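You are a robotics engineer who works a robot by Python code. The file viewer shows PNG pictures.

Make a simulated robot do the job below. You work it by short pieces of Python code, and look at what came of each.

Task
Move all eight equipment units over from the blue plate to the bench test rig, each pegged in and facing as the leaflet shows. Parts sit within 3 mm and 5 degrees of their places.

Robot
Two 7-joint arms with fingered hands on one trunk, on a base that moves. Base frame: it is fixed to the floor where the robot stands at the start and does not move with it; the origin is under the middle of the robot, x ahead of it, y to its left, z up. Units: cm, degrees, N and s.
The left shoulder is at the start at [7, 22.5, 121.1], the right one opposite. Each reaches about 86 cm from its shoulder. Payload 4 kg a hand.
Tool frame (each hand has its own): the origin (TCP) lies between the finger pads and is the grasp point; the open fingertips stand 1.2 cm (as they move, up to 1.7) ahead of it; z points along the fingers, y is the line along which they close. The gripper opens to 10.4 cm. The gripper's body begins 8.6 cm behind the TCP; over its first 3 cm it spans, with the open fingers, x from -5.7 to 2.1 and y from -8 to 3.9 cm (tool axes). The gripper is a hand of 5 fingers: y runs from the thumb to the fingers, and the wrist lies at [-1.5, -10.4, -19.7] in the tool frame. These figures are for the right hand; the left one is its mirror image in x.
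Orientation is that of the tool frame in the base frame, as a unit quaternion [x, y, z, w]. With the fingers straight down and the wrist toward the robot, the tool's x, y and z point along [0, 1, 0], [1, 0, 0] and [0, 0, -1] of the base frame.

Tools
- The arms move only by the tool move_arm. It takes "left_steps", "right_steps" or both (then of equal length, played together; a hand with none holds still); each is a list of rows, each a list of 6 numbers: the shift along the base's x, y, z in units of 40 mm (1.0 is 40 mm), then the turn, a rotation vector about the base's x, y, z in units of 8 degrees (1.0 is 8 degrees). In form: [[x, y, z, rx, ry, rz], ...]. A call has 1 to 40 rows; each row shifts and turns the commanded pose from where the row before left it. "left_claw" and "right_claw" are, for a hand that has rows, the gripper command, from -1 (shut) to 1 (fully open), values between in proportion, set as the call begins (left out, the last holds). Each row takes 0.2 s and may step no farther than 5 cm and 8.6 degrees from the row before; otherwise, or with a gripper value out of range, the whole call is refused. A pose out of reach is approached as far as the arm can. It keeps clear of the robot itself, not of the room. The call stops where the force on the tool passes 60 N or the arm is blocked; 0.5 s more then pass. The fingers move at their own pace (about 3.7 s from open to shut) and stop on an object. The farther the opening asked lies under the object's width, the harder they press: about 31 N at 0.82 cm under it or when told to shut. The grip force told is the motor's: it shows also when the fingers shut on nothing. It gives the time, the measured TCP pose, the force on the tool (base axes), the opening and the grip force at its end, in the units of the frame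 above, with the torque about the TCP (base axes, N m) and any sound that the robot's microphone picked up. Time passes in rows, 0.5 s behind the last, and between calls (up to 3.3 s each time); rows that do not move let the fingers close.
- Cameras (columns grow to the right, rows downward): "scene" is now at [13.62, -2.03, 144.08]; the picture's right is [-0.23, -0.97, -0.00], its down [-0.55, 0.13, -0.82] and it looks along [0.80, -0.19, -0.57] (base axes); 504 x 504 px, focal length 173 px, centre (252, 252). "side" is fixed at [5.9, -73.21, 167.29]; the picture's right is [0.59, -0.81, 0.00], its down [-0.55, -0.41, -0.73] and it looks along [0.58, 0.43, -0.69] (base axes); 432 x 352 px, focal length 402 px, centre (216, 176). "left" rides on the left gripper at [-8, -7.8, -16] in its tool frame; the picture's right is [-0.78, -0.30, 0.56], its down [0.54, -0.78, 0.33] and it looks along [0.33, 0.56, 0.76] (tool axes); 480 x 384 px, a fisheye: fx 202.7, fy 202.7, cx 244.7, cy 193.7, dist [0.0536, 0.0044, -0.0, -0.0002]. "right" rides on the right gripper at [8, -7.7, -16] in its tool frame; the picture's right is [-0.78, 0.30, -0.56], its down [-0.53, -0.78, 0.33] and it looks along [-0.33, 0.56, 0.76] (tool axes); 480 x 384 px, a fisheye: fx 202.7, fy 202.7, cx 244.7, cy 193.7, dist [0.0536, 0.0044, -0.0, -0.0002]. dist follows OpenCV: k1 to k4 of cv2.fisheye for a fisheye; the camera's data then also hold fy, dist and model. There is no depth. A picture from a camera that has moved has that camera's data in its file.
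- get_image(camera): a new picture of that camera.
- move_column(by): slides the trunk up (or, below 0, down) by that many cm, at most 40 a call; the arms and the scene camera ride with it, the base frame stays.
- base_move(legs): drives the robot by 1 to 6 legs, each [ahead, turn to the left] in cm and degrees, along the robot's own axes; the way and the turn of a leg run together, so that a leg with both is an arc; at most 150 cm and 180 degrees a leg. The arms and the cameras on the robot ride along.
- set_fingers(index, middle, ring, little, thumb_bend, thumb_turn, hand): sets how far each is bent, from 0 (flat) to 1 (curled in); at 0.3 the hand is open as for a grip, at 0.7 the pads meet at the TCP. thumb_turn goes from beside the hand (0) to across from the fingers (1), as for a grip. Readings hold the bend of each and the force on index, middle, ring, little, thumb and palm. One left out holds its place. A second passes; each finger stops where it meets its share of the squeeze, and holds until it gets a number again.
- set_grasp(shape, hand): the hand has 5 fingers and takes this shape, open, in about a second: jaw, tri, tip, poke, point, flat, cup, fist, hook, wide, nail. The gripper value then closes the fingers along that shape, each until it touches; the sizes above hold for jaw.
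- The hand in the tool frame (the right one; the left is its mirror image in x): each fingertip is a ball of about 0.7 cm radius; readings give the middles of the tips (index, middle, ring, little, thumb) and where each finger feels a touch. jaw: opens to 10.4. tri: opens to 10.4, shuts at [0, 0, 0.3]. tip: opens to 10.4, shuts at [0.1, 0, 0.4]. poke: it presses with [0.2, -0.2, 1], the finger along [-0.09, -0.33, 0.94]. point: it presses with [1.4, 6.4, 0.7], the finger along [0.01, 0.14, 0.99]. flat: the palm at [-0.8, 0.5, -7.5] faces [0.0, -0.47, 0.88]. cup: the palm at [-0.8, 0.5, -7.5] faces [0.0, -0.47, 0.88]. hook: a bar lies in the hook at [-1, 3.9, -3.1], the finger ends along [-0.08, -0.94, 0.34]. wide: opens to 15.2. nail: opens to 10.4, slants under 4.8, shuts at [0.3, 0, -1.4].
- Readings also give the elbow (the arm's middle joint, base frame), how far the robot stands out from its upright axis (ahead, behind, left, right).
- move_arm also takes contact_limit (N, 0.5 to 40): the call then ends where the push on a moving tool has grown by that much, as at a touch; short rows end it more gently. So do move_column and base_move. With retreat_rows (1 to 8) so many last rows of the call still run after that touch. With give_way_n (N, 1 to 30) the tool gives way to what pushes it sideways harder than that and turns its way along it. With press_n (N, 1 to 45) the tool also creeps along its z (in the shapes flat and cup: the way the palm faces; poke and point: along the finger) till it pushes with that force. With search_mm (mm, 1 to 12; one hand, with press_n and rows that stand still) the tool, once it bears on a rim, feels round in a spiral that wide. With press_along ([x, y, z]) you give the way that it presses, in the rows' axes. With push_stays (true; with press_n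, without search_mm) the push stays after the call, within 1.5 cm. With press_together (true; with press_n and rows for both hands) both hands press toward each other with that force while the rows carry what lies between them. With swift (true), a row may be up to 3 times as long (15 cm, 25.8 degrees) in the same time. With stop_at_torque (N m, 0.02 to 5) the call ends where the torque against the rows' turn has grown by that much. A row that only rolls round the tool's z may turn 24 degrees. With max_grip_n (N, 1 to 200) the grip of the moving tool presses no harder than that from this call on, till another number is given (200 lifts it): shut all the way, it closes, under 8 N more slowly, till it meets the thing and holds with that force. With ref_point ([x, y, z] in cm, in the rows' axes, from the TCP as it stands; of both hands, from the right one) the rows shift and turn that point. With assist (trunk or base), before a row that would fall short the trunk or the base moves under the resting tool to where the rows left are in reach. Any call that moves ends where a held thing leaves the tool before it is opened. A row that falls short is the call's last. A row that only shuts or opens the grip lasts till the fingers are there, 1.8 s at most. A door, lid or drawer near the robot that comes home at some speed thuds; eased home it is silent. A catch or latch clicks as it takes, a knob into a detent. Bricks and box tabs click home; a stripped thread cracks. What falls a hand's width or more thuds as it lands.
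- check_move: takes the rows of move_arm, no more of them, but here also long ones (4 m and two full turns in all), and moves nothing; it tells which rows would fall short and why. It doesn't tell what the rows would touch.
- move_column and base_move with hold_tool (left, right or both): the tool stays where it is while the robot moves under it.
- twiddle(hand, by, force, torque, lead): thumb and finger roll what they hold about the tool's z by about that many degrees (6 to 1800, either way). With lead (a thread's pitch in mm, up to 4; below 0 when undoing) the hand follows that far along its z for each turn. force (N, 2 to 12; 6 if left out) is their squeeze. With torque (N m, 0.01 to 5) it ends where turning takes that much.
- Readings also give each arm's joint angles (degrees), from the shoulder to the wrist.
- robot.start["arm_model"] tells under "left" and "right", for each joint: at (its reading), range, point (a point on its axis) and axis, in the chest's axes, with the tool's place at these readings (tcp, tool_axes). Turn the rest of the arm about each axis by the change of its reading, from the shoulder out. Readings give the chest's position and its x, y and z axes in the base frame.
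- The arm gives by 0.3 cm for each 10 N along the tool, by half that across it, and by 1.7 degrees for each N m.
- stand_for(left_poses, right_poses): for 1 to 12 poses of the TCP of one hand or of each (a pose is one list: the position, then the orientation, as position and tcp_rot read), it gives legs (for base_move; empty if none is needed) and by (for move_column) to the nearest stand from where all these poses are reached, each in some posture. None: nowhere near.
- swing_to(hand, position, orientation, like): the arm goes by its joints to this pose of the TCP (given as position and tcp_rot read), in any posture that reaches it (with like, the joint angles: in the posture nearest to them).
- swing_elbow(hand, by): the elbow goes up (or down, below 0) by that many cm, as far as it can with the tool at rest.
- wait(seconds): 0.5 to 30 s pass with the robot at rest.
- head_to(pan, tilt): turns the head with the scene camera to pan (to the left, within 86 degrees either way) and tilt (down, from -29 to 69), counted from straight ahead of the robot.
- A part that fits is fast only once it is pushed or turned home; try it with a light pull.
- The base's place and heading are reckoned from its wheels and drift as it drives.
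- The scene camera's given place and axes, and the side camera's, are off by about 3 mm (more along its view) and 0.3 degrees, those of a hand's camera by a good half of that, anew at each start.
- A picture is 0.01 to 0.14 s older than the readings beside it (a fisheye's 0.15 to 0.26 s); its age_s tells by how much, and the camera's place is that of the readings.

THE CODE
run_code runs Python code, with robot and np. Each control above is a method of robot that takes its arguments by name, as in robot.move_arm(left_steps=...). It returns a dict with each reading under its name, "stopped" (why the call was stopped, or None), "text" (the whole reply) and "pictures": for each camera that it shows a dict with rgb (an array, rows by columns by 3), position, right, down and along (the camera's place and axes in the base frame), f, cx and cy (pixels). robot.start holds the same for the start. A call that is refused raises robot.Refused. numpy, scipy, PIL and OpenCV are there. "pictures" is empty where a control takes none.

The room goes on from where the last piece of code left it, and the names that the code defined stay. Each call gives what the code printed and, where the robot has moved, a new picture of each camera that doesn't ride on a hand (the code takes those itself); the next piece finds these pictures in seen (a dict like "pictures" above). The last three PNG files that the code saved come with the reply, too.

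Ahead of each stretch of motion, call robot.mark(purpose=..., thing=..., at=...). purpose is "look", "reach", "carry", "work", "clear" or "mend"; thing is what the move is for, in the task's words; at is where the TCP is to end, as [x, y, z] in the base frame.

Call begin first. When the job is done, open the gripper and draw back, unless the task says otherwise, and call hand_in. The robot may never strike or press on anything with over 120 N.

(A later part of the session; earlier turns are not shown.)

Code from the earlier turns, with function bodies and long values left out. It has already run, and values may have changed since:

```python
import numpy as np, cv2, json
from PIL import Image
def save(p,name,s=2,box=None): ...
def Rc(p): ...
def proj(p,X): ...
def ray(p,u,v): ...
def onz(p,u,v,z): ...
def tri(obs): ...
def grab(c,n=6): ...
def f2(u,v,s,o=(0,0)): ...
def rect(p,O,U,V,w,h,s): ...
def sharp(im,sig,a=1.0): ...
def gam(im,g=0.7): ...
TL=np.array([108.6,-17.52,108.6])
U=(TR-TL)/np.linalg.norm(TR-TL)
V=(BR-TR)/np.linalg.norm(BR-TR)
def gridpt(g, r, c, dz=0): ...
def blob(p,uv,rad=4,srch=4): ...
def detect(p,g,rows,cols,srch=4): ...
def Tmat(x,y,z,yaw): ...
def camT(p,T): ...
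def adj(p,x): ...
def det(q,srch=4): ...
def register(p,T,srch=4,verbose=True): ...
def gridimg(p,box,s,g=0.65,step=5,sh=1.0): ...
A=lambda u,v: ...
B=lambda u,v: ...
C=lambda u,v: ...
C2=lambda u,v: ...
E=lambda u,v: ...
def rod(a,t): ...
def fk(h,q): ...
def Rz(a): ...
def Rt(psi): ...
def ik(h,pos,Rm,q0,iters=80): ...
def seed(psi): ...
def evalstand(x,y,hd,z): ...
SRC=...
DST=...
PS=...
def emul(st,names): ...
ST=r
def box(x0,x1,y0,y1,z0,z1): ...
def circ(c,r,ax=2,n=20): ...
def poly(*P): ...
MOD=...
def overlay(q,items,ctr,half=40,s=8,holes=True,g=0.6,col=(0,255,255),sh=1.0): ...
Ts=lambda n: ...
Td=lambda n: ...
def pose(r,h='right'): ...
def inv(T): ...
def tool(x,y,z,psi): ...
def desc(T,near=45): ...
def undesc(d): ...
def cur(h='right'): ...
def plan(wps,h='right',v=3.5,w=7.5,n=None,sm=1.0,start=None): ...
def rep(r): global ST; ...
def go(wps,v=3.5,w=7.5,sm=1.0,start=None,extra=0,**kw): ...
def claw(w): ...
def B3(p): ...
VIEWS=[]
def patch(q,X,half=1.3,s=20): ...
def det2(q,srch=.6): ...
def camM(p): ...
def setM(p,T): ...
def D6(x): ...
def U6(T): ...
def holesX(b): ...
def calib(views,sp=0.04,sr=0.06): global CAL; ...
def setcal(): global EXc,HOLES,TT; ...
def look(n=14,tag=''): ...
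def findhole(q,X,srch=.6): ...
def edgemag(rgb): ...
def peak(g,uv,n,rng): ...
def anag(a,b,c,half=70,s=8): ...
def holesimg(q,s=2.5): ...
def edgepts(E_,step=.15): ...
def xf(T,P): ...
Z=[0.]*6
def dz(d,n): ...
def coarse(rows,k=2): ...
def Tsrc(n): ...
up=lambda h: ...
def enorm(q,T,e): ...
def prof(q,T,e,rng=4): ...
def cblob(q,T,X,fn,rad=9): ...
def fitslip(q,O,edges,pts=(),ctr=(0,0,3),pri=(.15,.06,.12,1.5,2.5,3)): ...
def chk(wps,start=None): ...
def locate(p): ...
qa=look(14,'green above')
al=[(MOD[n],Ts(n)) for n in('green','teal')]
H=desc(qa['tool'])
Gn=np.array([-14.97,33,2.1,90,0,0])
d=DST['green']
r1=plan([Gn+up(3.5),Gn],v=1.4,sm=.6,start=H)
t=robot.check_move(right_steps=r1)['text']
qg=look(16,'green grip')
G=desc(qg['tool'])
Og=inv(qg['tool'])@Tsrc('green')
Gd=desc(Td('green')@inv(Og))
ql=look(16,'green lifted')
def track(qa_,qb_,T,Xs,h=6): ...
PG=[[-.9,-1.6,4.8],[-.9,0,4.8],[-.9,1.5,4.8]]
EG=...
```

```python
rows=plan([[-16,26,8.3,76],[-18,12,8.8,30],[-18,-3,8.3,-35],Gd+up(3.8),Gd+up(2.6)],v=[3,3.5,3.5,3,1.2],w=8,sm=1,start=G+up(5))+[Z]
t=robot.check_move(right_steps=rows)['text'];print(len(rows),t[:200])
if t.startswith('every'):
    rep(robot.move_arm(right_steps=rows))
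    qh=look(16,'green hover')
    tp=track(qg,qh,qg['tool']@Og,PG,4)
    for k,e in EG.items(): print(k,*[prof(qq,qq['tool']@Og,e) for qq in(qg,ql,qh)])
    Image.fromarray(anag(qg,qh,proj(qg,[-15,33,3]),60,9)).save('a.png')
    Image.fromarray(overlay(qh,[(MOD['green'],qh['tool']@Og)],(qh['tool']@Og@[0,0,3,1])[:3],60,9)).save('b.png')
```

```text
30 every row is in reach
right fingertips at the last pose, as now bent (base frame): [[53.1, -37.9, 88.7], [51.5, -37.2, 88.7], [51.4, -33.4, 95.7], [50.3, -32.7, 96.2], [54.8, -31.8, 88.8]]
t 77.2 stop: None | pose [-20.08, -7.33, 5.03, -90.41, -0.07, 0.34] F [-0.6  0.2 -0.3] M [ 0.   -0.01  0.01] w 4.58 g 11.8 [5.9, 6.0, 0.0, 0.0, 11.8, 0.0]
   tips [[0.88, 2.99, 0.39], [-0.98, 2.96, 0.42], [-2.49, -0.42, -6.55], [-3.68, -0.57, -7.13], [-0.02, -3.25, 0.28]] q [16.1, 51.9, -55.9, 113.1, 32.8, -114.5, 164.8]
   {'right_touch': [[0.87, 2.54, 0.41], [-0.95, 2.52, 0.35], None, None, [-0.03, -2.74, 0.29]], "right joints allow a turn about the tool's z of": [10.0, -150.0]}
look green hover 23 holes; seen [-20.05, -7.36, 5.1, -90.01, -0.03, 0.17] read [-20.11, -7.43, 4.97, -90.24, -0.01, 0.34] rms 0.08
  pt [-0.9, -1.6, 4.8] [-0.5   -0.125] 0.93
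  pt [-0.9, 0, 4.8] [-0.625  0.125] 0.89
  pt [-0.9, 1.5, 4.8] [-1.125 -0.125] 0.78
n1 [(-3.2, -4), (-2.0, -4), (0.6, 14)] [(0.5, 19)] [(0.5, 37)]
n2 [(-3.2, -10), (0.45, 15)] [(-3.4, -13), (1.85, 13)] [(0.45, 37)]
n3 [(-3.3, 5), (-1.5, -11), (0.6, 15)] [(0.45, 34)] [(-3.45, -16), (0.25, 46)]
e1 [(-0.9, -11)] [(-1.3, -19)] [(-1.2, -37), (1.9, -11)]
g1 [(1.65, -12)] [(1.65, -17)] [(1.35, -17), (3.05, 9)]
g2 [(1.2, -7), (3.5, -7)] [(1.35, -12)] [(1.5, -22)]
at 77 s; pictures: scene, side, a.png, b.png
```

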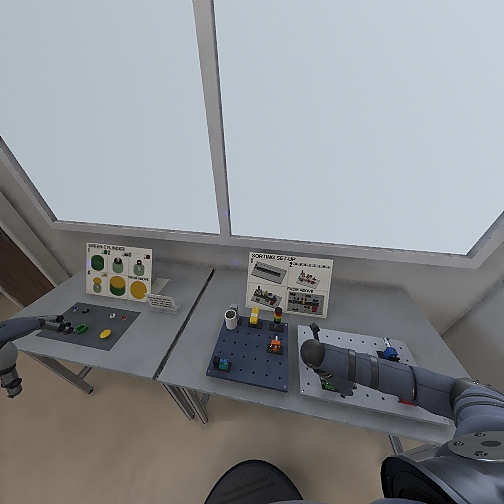

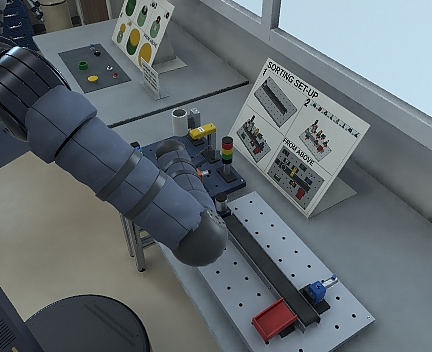

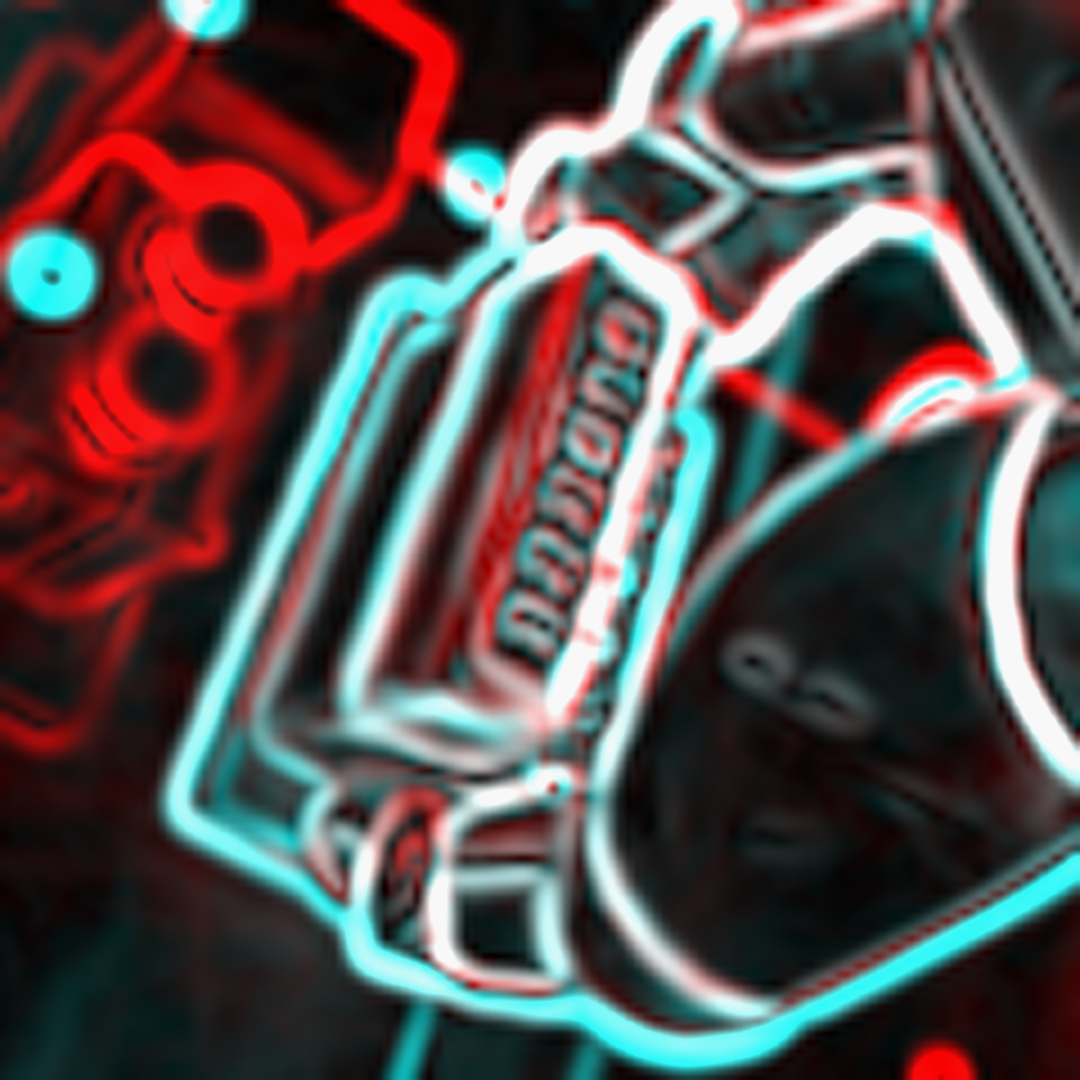

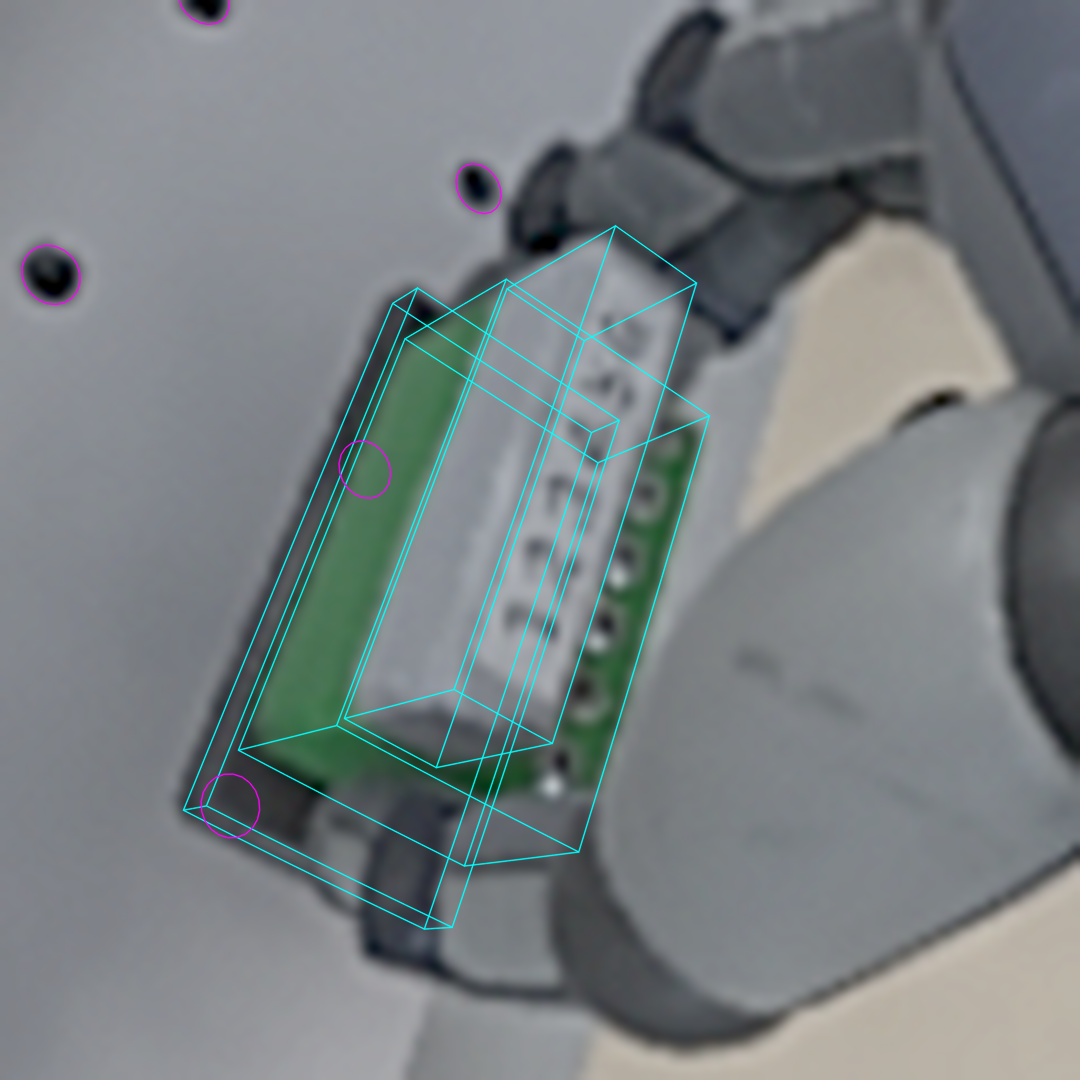

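```python
On=fitslip(qh,Og,[(EG['n1'],.5),(EG['n2'],.45),(EG['n3'],.3),(EG['e1'],-.9)],ctr=(0,0,2),pri=(.15,.15,.03,.3,.3,1))
Gd=desc(Td('green')@inv(On));H=desc(qh['tool']);print(Gd.round(2),H.round(2))
go([Gd+up(1.8),Gd+up(-.35)],v=[.45,.35],w=1.2,sm=0,start=H,contact_limit=4)
qi=look(14,'green in')
Image.fromarray(overlay(qi,[(MOD['green'],Td('green'))],xf(Td('green'),np.array([0,0,3])),60,9)).save('b.png')
for k,e in EG.items(): print(k,prof(qi,Td('green'),e))
```

```text
slip [-0.04 -0.09 -0.    0.    0.   -0.16] sd [0.02 0.03 0.03 0.3  0.3  0.45] 
 res [-0.  -0.2  0.1  0.1] 
 pegs [-0.04  2.41 -1.   -0.05 -2.59 -1.  ] sd [0.03 0.03 0.03 0.03 0.03 0.03]
[-20.02  -7.55   2.4  -89.8   -0.23   0.21] [-2.005e+01 -7.360e+00  5.100e+00 -9.001e+01 -3.000e-02  1.700e-01]
t 79.7 stop: stopped in row 9 (right hand): the force on the tool changed by as much as was asked; the commanded pose now lies on the row's line, as far along as the tool got | pose [-19.88, -7.7, 2.39, -89.82, -0.18, 0.31] F [ 0.8  1.  -1.7] M [-0.    0.01  0.04] w 4.6 g 11.6 [5.8, 5.8, 0.0, 0.0, 11.8, 0.0]
   tips [[0.88, 2.99, 0.39], [-0.98, 2.96, 0.42], [-2.49, -0.42, -6.55], [-3.68, -0.57, -7.13], [-0.02, -3.25, 0.28]] q [15.1, 50.4, -57.1, 108.7, 30.2, -110.9, 163.5]
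   {'right_touch': [[0.88, 2.53, 0.4], [-0.92, 2.53, 0.41], None, None, [0.03, -2.71, 0.26]], "right joints allow a turn about the tool's z of": [10.0, -360.0], 'stopped in row 9 (right hand)': "the force on the tool changed by as much as was asked; the commanded pose now lies on the row's line, as far along as the tool got"}
look green in 23 holes; seen [-19.94, -7.57, 2.41, -89.66, -0.05, 0.24] read [-20.06, -7.59, 2.28, -89.68, -0.14, 0.29] rms 0.1
n1 [(0.4, 32)]
n2 [(0.45, 33)]
n3 [(-3.5, -15), (0.35, 40)]
e1 [(-0.35, -24), (2.9, -11)]
g1 [(1.15, -16), (2.85, 8)]
g2 [(1.4, -21)]
at 80 s; pictures: scene, side, b.png
```

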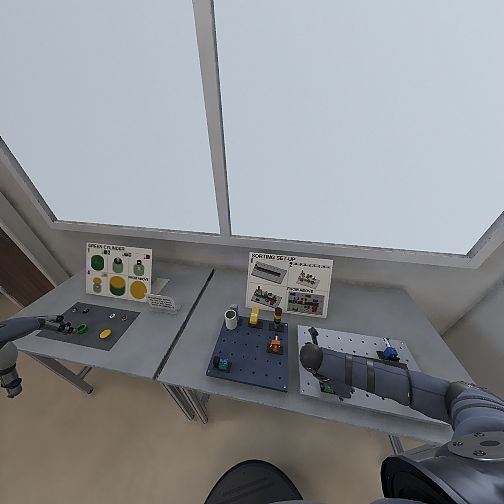

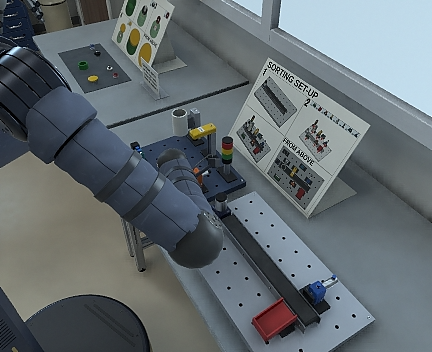

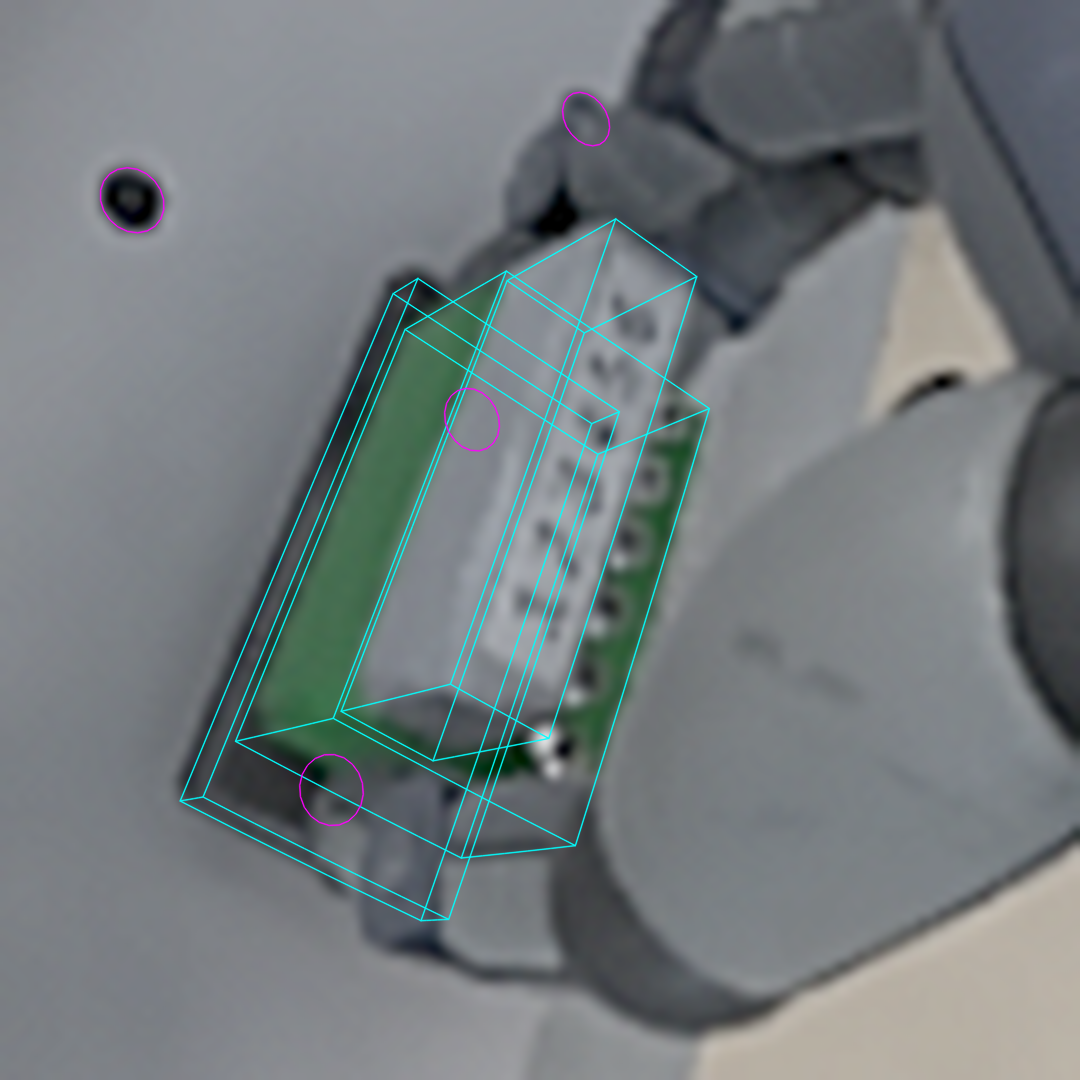

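```python
robot.mark(purpose='work',thing='green terminal unit',at=B3(Gd))
rep(robot.move_arm(right_steps=dz(-.35,2)))
Hc=desc(qi['tool'])-up(.35)
s,d=SRC['orange'],DST['orange']
print('C',chk([Hc+up(4.5),[-17,-7.5,8,-80],[-12,2,11,-65],[*s,9,-90],[*s,4,-90],[*s,9,-90],[-14,0,14,-20],[*d,11,90],[*d,3,90]],Hc))
print('A',chk([Hc+up(4.5),[-17,-7,9,-65],[-14,0,11.5,10],[*s,9,90],[*s,4,90],[*s,10,90],[-16,0,14,20],[*d,11,-90],[*d,3,-90]],Hc))
s,d=SRC['teal'],DST['teal']
print('B',chk([Hc+up(4.5),[-17,-7,9,-65],[-15,0,11.5,10],[-19,20,11,115],[*s,9,180],[*s,2,180],[*s,8,180],[-17,5,13,100],[*d,10,0],[*d,2,0]],Hc))
```

```text
t 80.4 stop: None | pose [-19.94, -7.66, 2.33, -89.82, -0.38, 0.15] F [0.  0.  7.3] M [ 0.06  0.03 -0.02] w 4.64 g 12.5 [6.2, 6.3, 0.1, 0.1, 12.2, 0.0]
   tips [[0.88, 2.99, 0.39], [-0.98, 2.96, 0.42], [-2.49, -0.42, -6.55], [-3.68, -0.57, -7.13], [-0.02, -3.25, 0.28]] q [15.1, 50.2, -57.1, 108.4, 30.0, -110.7, 163.5]
   {'right_touch': [[0.88, 2.47, 0.4], [-0.85, 2.51, 0.4], None, None, [-0.01, -2.75, 0.23]], "right joints allow a turn about the tool's z of": [10.0, -360.0]}
C right hand would fall short: row 9 (row 9: joint 1 at its end (1 is at the shoulder); short by 3.2 cm and 0.0 degrees; another posture of the arm reaches the last pose; with assist the robot looks for a place from which the rows are in reach)
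A every row is in reach
B every row is in reach
at 80 s; pictures: scene, side
```

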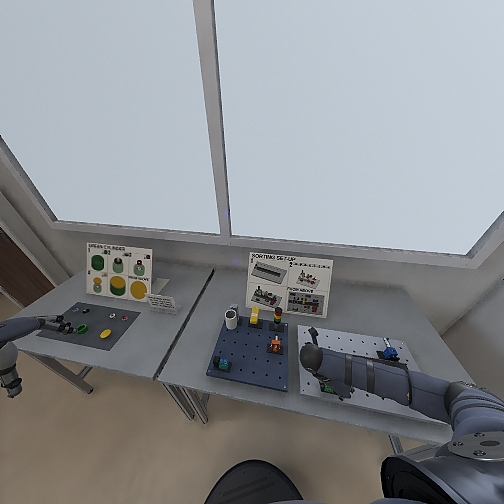

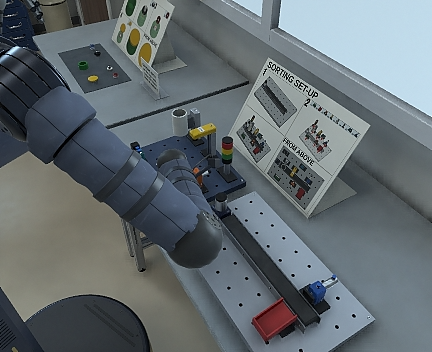

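```python
qt=setM(qi,EXc);dd=ray(qt,305,202);print('ring knuckle',qt['position']+dd*(-2.6-qt['position'][0])/dd[0])
r1=[Z]*3+plan([Hc+up(4.6)],v=1.3,sm=.6,start=Hc)
r2=plan([[-17,-7,9,-65],[-15,0,11.5,10],[-19,20,11,115],[-20,32.5,9.5,176],[-20,32.5,8,180]],v=[3,4,4,4,1.5],w=8.3,start=Hc+up(4.6))+[Z]
print(len(r2),robot.check_move(right_steps=coarse(r1+r2))['text'][:200])
robot.mark(purpose='clear',thing='green terminal unit',at=B3(Hc+up(4.6)))
rep(robot.move_arm(right_steps=r1,right_claw=claw(6.4)))
qb=look(12,'green done')
Image.fromarray(overlay(qb,[(MOD['green'],Td('green'))],[-20,-7.5,3],60,9)).save('a.png')
for k,e in EG.items(): print(k,prof(qb,Td('green'),e))
t=robot.check_move(right_steps=r2)['text'];print(t[:200])
if t.startswith('every') and ST['stopped'] is None:
    robot.mark(purpose='reach',thing='teal valve unit',at=B3([-20,32.5,3.3]))
    rep(robot.move_arm(right_steps=r2,right_claw=claw(4.2)))
    qa=look(14,'teal above')
    al=[(MOD['teal'],Tsrc('teal'))]
    Image.fromarray(np.hstack([overlay(qa,a_,[-20,33,3],45,8) for a_ in([],al)])).save('b.png')
```

```text
ring knuckle [-2.6         3.01777071 -5.08973558]
39 every row is in reach
right fingertips at the last pose, as now bent (base frame): [[66.0, 2.3, 91.7], [66.7, 3.9, 91.7], [70.5, 4.0, 98.6], [71.2, 5.0, 99.1], [72.1, 0.6, 91.7]]
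t 84.2 stop: None | pose [-20.01, -7.66, 6.51, -89.6, -0.29, 0.29] F [0.1 0.5 0.2] M [-0.03  0.01  0.01] w 6.37 g 0.1 [0.0, 0.0, 0.1, 0.1, 0.0, 0.0]
   tips [[0.97, 3.92, 0.47], [-0.93, 3.97, 0.36], [-2.48, -0.73, -5.67], [-3.7, -0.8, -6.24], [0.03, -3.98, 0.26]] q [19.5, 54.5, -58.9, 115.8, 36.1, -115.0, 166.6]
   {"right joints allow a turn about the tool's z of": [0.0, -140.0]}
look green done 24 holes; seen [-19.99, -7.59, 6.61, -89.7, -0.1, 0.11] read [-20.18, -7.65, 6.49, -89.73, -0.14, 0.24] rms 0.08
n1 [(0.35, 32)]
n2 [(0.45, 34)]
n3 [(-2.7, -19), (0.3, 41)]
e1 [(-0.35, -35)]
g1 [(-3.65, -5), (1.05, -13), (3.8, 5)]
g2 [(-3.55, -12), (1.4, -18), (3.7, 15)]
every row is in reach
right fingertips at the last pose, as now bent (base frame): [[65.2, 2.6, 91.7], [65.9, 4.2, 91.7], [70.8, 3.9, 97.7], [71.4, 5.0, 98.2], [72.8, 0.3, 91.7]]
t 92.1 stop: None | pose [-20.05, 32.46, 7.96, 179.88, -0.19, 0.54] F [ 0.  -0.9 -0.1] M [-0.02  0.01 -0.02] w 4.17 g 0.1 [0.0, 0.0, 0.0, 0.1, 0.0, 0.0]
   tips [[0.79, 2.77, 0.43], [-0.94, 2.76, 0.44], [-2.5, -0.69, -5.58], [-3.54, -0.77, -6.2], [0.0, -2.88, 0.27]] q [66.6, 2.3, -98.5, 49.7, 113.6, -81.8, -115.0]
   {"right joints allow a turn about the tool's z of": [70.0, -70.0]}
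look teal above 17 holes; seen [-19.91, 32.41, 8.05, 179.78, -0.39, 0.38] read [-20.16, 32.53, 7.89, 180.07, -0.21, 0.38] rms 0.07
at 92 s; pictures: scene, side, a.png, b.png
```

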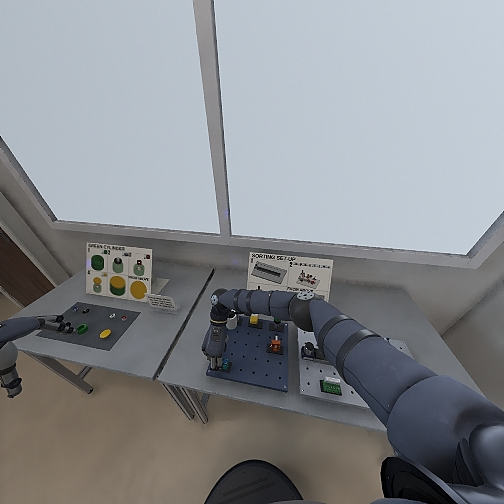

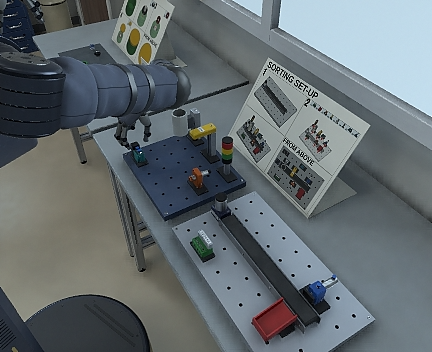

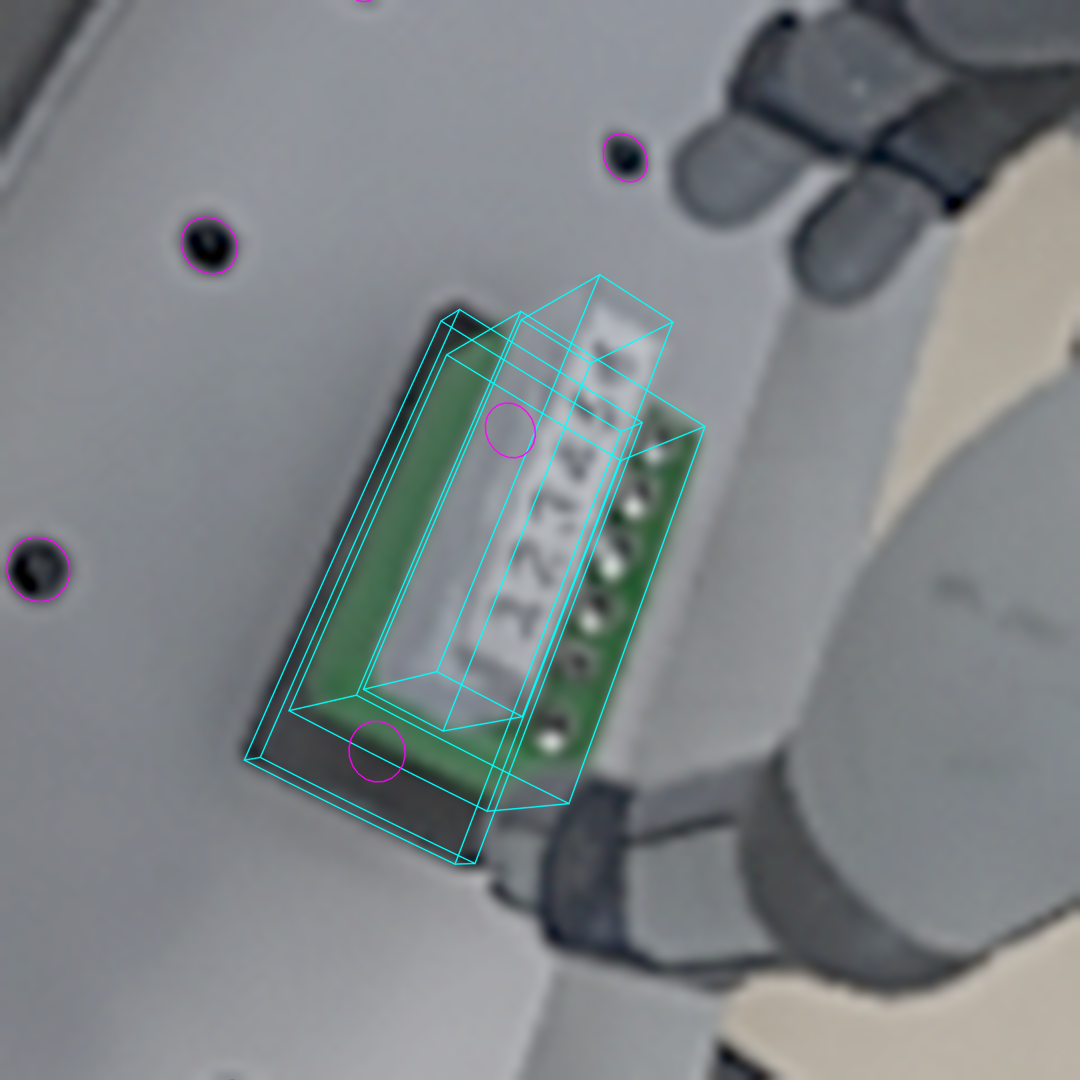

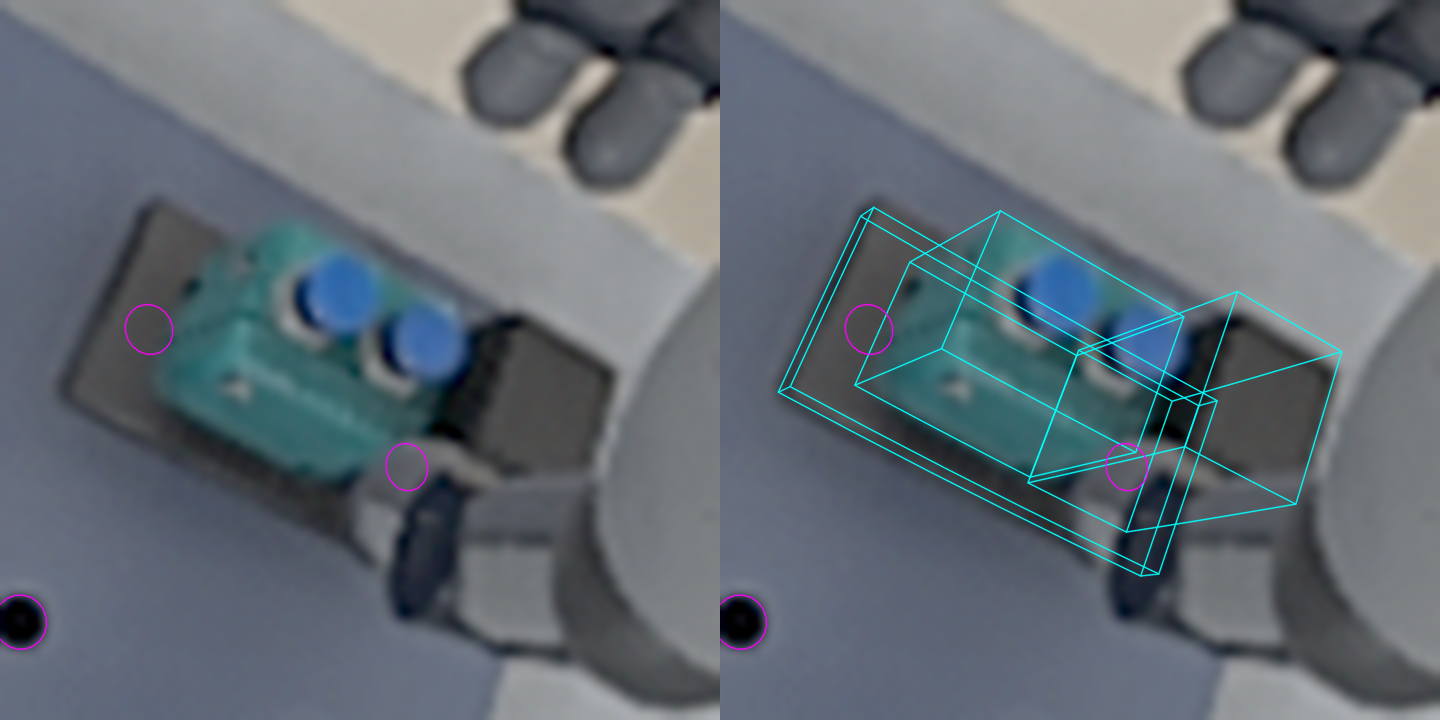

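```python
sel=[v for v in VIEWS if v[0]['tag'] in('high','red slipped','blue above','blue hover','blue done','green above','green hover','green done','teal above')]
calib(sel,.09,.1);setcal()
qa=locate(VIEWS[-1][0]);H=desc(qa['tool']);Gn=np.array([-19.97,32.45,3.1,180,0,0])
r1=plan([Gn+up(3),Gn],v=1.3,sm=.6,start=H)
t=robot.check_move(right_steps=r1)['text'];print(t[:150])
if t.startswith('every'):
    rep(robot.move_arm(right_steps=r1))
    rep(robot.move_arm(right_steps=[Z],right_claw=-1,max_grip_n=12))
    qg=look(16,'teal grip')
    Image.fromarray(np.hstack([overlay(qg,a_,[-20,33,3],50,7) for a_ in([],al)])).save('b.png')
```

```text
table [ 74.768 -35.687  83.967 -23.01 ] [0.03 0.04 0.22 0.07] 
blue [ 0.024  0.007 -0.013  0.05 ] [0.01 0.02 0.04 0.04] 
ex [-0.096  0.206 -0.159  0.129  0.042  0.13 ] [0.13 0.08 0.17 0.06 0.05 0.07] rms 0.8
[[-0.03 -0.14  0.11 -0.03 -0.09 -0.04]
 [-0.07  0.05  0.05 -0.02 -0.06  0.12]
 [ 0.    0.04  0.03 -0.06 -0.01 -0.01]
 [ 0.02 -0.05 -0.09  0.03 -0.06 -0.04]
 [-0.02  0.06 -0.02  0.   -0.03  0.  ]
 [ 0.    0.02  0.05 -0.    0.03 -0.05]
 [-0.04 -0.02 -0.03 -0.02  0.08 -0.19]
 [ 0.08 -0.01 -0.01  0.04  0.05  0.  ]
 [ 0.07 -0.01 -0.07 -0.    0.1   0.28]]
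look teal above 17 holes; seen [-19.99, 32.45, 8.09, 179.66, -0.3, 0.38] read [-20.0, 32.51, 8.01, 179.95, -0.21, 0.38] rms 0.07
every row is in reach
right fingertips at the last pose, as now bent (base frame): [[66.3, 2.2, 86.7], [66.9, 3.8, 86.7], [70.8, 3.9, 92.6], [71.3, 4.
t 93.6 stop: None | pose [-19.8, 32.41, 3.02, 179.75, -0.06, -0.1] F [-0.5  0.4  0. ] M [0.   0.   0.02] w 4.17 g 0.0 [0.0, 0.0, 0.0, 0.0, 0.0, 0.1]
   tips [[0.79, 2.77, 0.43], [-0.94, 2.76, 0.44], [-2.5, -0.69, -5.58], [-3.54, -0.77, -6.2], [0.0, -2.88, 0.27]] q [61.4, -2.7, -98.3, 37.6, 111.1, -81.0, -122.1]
   {"right joints allow a turn about the tool's z of": [70.0, -30.0]}
t 95.3 stop: None | pose [-19.92, 32.42, 3.06, 179.75, -0.06, -0.1] F [-2.3  0.  -0.4] M [-0.02  0.01  0.01] w 1.95 g 11.8 [5.4, 6.9, 0.1, 0.0, 10.3, 0.0]
   tips [[0.86, 1.64, 0.37], [-0.95, 1.61, 0.45], [-2.5, -0.68, -5.89], [-3.6, -0.76, -6.54], [0.01, -1.82, 0.31]] q [61.4, -2.7, -98.3, 37.7, 111.1, -81.0, -122.1]
   {'left_mean force': [0.02, -0.21, 0.06], 'right_mean force': [-0.98, 0.41, 0.3], 'right_touch': [[0.91, 1.22, 0.43], [-0.93, 1.12, 0.38], None, None, [0.01, -1.25, 0.22]], "right joints allow a turn about the tool's z of": [70.0, -30.0]}
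look teal grip 16 holes; seen [-20.03, 32.49, 3.02, 179.91, -0.12, -0.03] read [-19.97, 32.6, 3.03, 179.89, -0.07, -0.06] rms 0.07
at 95 s; pictures: scene, side, b.png
```

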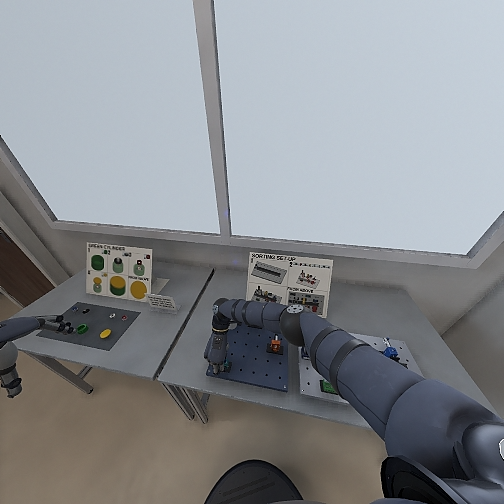

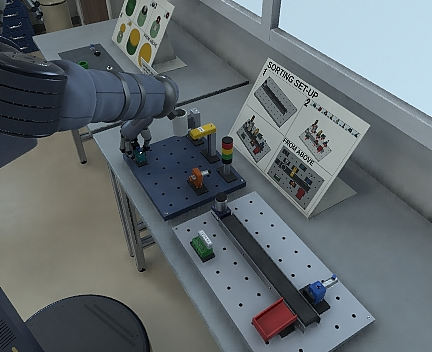

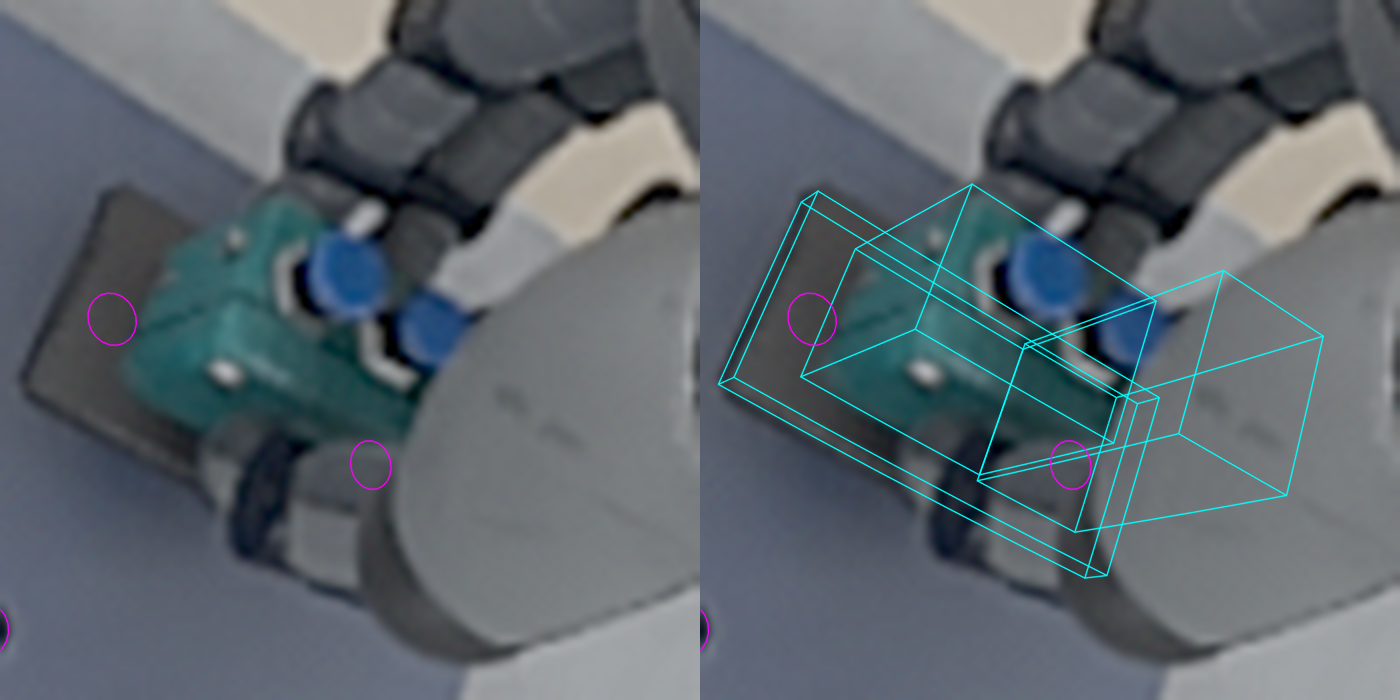

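```python
G=desc(qg['tool']);Og=inv(qg['tool'])@Tsrc('teal');PS['teal']=(180,0,3);Gd=desc(Td('teal')@inv(Og));print(Gd.round(2))
robot.mark(purpose='carry',thing='teal valve unit',at=B3(Gd))
rows=plan([G+up(1.8),G+up(4.5),[-19.5,22,9.5,150],[-19,8,11.5,110],[-16,-8,12,65],[-2,-21,9.5,8],Gd+up(4.5),Gd+up(2.6)],v=[.7,1.6,3,3.5,3.5,3.5,2.5,1.3],w=8,sm=.9,start=G)+[Z]
t=robot.check_move(right_steps=rows)['text'];print(len(rows),t[:200]);print((np.cumsum(rows,0)[:9]*[4,4,4,8,8,8]).round(2))
ET={'e1':([-1.2,-3.42,0],[-.1,-3.42,0]),'e2':([.1,-3.42,0],[1.2,-3.42,0]),'f1':([1.7,-3.0,0],[1.7,-2.2,0]),'f2':([1.7,-2.1,0],[1.7,-1.2,0]),'n':([-1.7,-3.1,.8],[-1.7,-2.5,.8])}
if t.startswith('every'):
    rep(robot.move_arm(right_steps=rows))
    qh=look(16,'teal hover')
    for k,e in ET.items(): print(k,prof(qa,Tsrc('teal'),e),*[prof(qq,qq['tool']@Og,e) for qq in(qg,qh)])
    for qq in(qg,qh): print(cblob(qq,qq['tool']@Og,[0,-1.55,5.3],lambda r,g,b:b-g,8))
    Image.fromarray(anag(qg,qh,proj(qg,[-20,33,3]),60,9)).save('a.png')
    Image.fromarray(overlay(qh,[(MOD['teal'],qh['tool']@Og)],(qh['tool']@Og@[0,0,3,1])[:3],60,9)).save('b.png')
    Image.fromarray(gam(sharp(rect(VIEWS[-1][0],TL+U*19+V*14,U,V,24,17,50),6,1.2))).save('c.png')
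```

```text
[  0.05 -22.     3.03  -0.14   0.12   0.03]
34 every row is in reach
right fingertips at the last pose, as now bent (base frame): [[68.2, -55.9, 89.3], [67.5, -57.6, 89.3], [64.7, -58.1, 95.6], [64.2, -59.1, 96.3], [64.7, -55.4, 89.4]]
[[ 0.000e+00  0.000e+00  3.000e-02  0.000e+00  0.000e+00  0.000e+00]
 [ 0.000e+00  0.000e+00  2.200e-01  0.000e+00  0.000e+00  0.000e+00]
 [ 0.000e+00  0.000e+00  7.200e-01  0.000e+00  0.000e+00  0.000e+00]
 [ 0.000e+00  0.000e+00  1.500e+00  0.000e+00  0.000e+00  0.000e+00]
 [-2.000e-02 -6.000e-02  2.550e+00  0.000e+00 -0.000e+00 -1.900e-01]
 [-2.100e-01 -5.700e-01  3.750e+00  1.000e-02 -0.000e+00 -1.720e+00]
 [-7.400e-01 -2.040e+00  4.700e+00  2.000e-02 -2.000e-02 -6.170e+00]
 [-1.580e+00 -4.310e+00  5.350e+00  5.000e-02 -3.000e-02 -1.306e+01]
 [-2.510e+00 -6.860e+00  5.880e+00  8.000e-02 -5.000e-02 -2.080e+01]]
t 102.3 stop: None | pose [0.17, -22.07, 5.7, -0.15, 0.0, 0.0] F [ 0.2 -0.9 -1.5] M [0.05 0.03 0.02] w 1.85 g 11.8 [4.0, 7.1, 0.0, 0.0, 11.0, 0.1]
   tips [[0.88, 1.51, 0.43], [-0.75, 1.49, 0.44], [-2.49, -0.4, -6.53], [-3.75, -0.5, -7.1], [-0.05, -1.94, 0.32]] q [57.4, 80.8, -106.2, 87.9, 19.7, -21.5, 91.2]
   {'right_touch': [[0.95, 1.02, 0.45], [-0.81, 1.0, 0.4], None, None, [0.02, -1.48, 0.32]], "right joints allow a turn about the tool's z of": [160.0, -110.0]}
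look teal hover 15 holes; seen [0.14, -22.09, 5.68, 0.38, -0.17, -0.08] read [-0.02, -22.1, 5.7, -0.21, -0.15, 0.04] rms 0.08
e1 [(-0.3, -21), (2.05, 13)] [(-0.2, -15), (2.55, 6)] [(-0.45, -65)]
e2 [(-0.55, -18), (1.95, 7)] [(-0.6, -21), (1.7, 8)] [(-1.05, -32)]
f1 [(-0.7, -14), (1.15, 6)] [(-1.1, -13), (1.1, 8)] [(-1.9, -33)]
f2 [(-0.6, -12), (2.7, -5)] [(-1.3, -7), (0.75, 7), (2.6, -7)] [(-1.9, -31)]
n [(0.2, 16)] [(-0.0, 13)] [(-1.55, 39)]
(array([244.98912862, 219.83592574]), np.float64(110.72222222222223))
(array([244.74439855, 220.17736888]), np.float64(102.42307692307693))
at 102 s; pictures: scene, side, a.png, b.png, c.png
```

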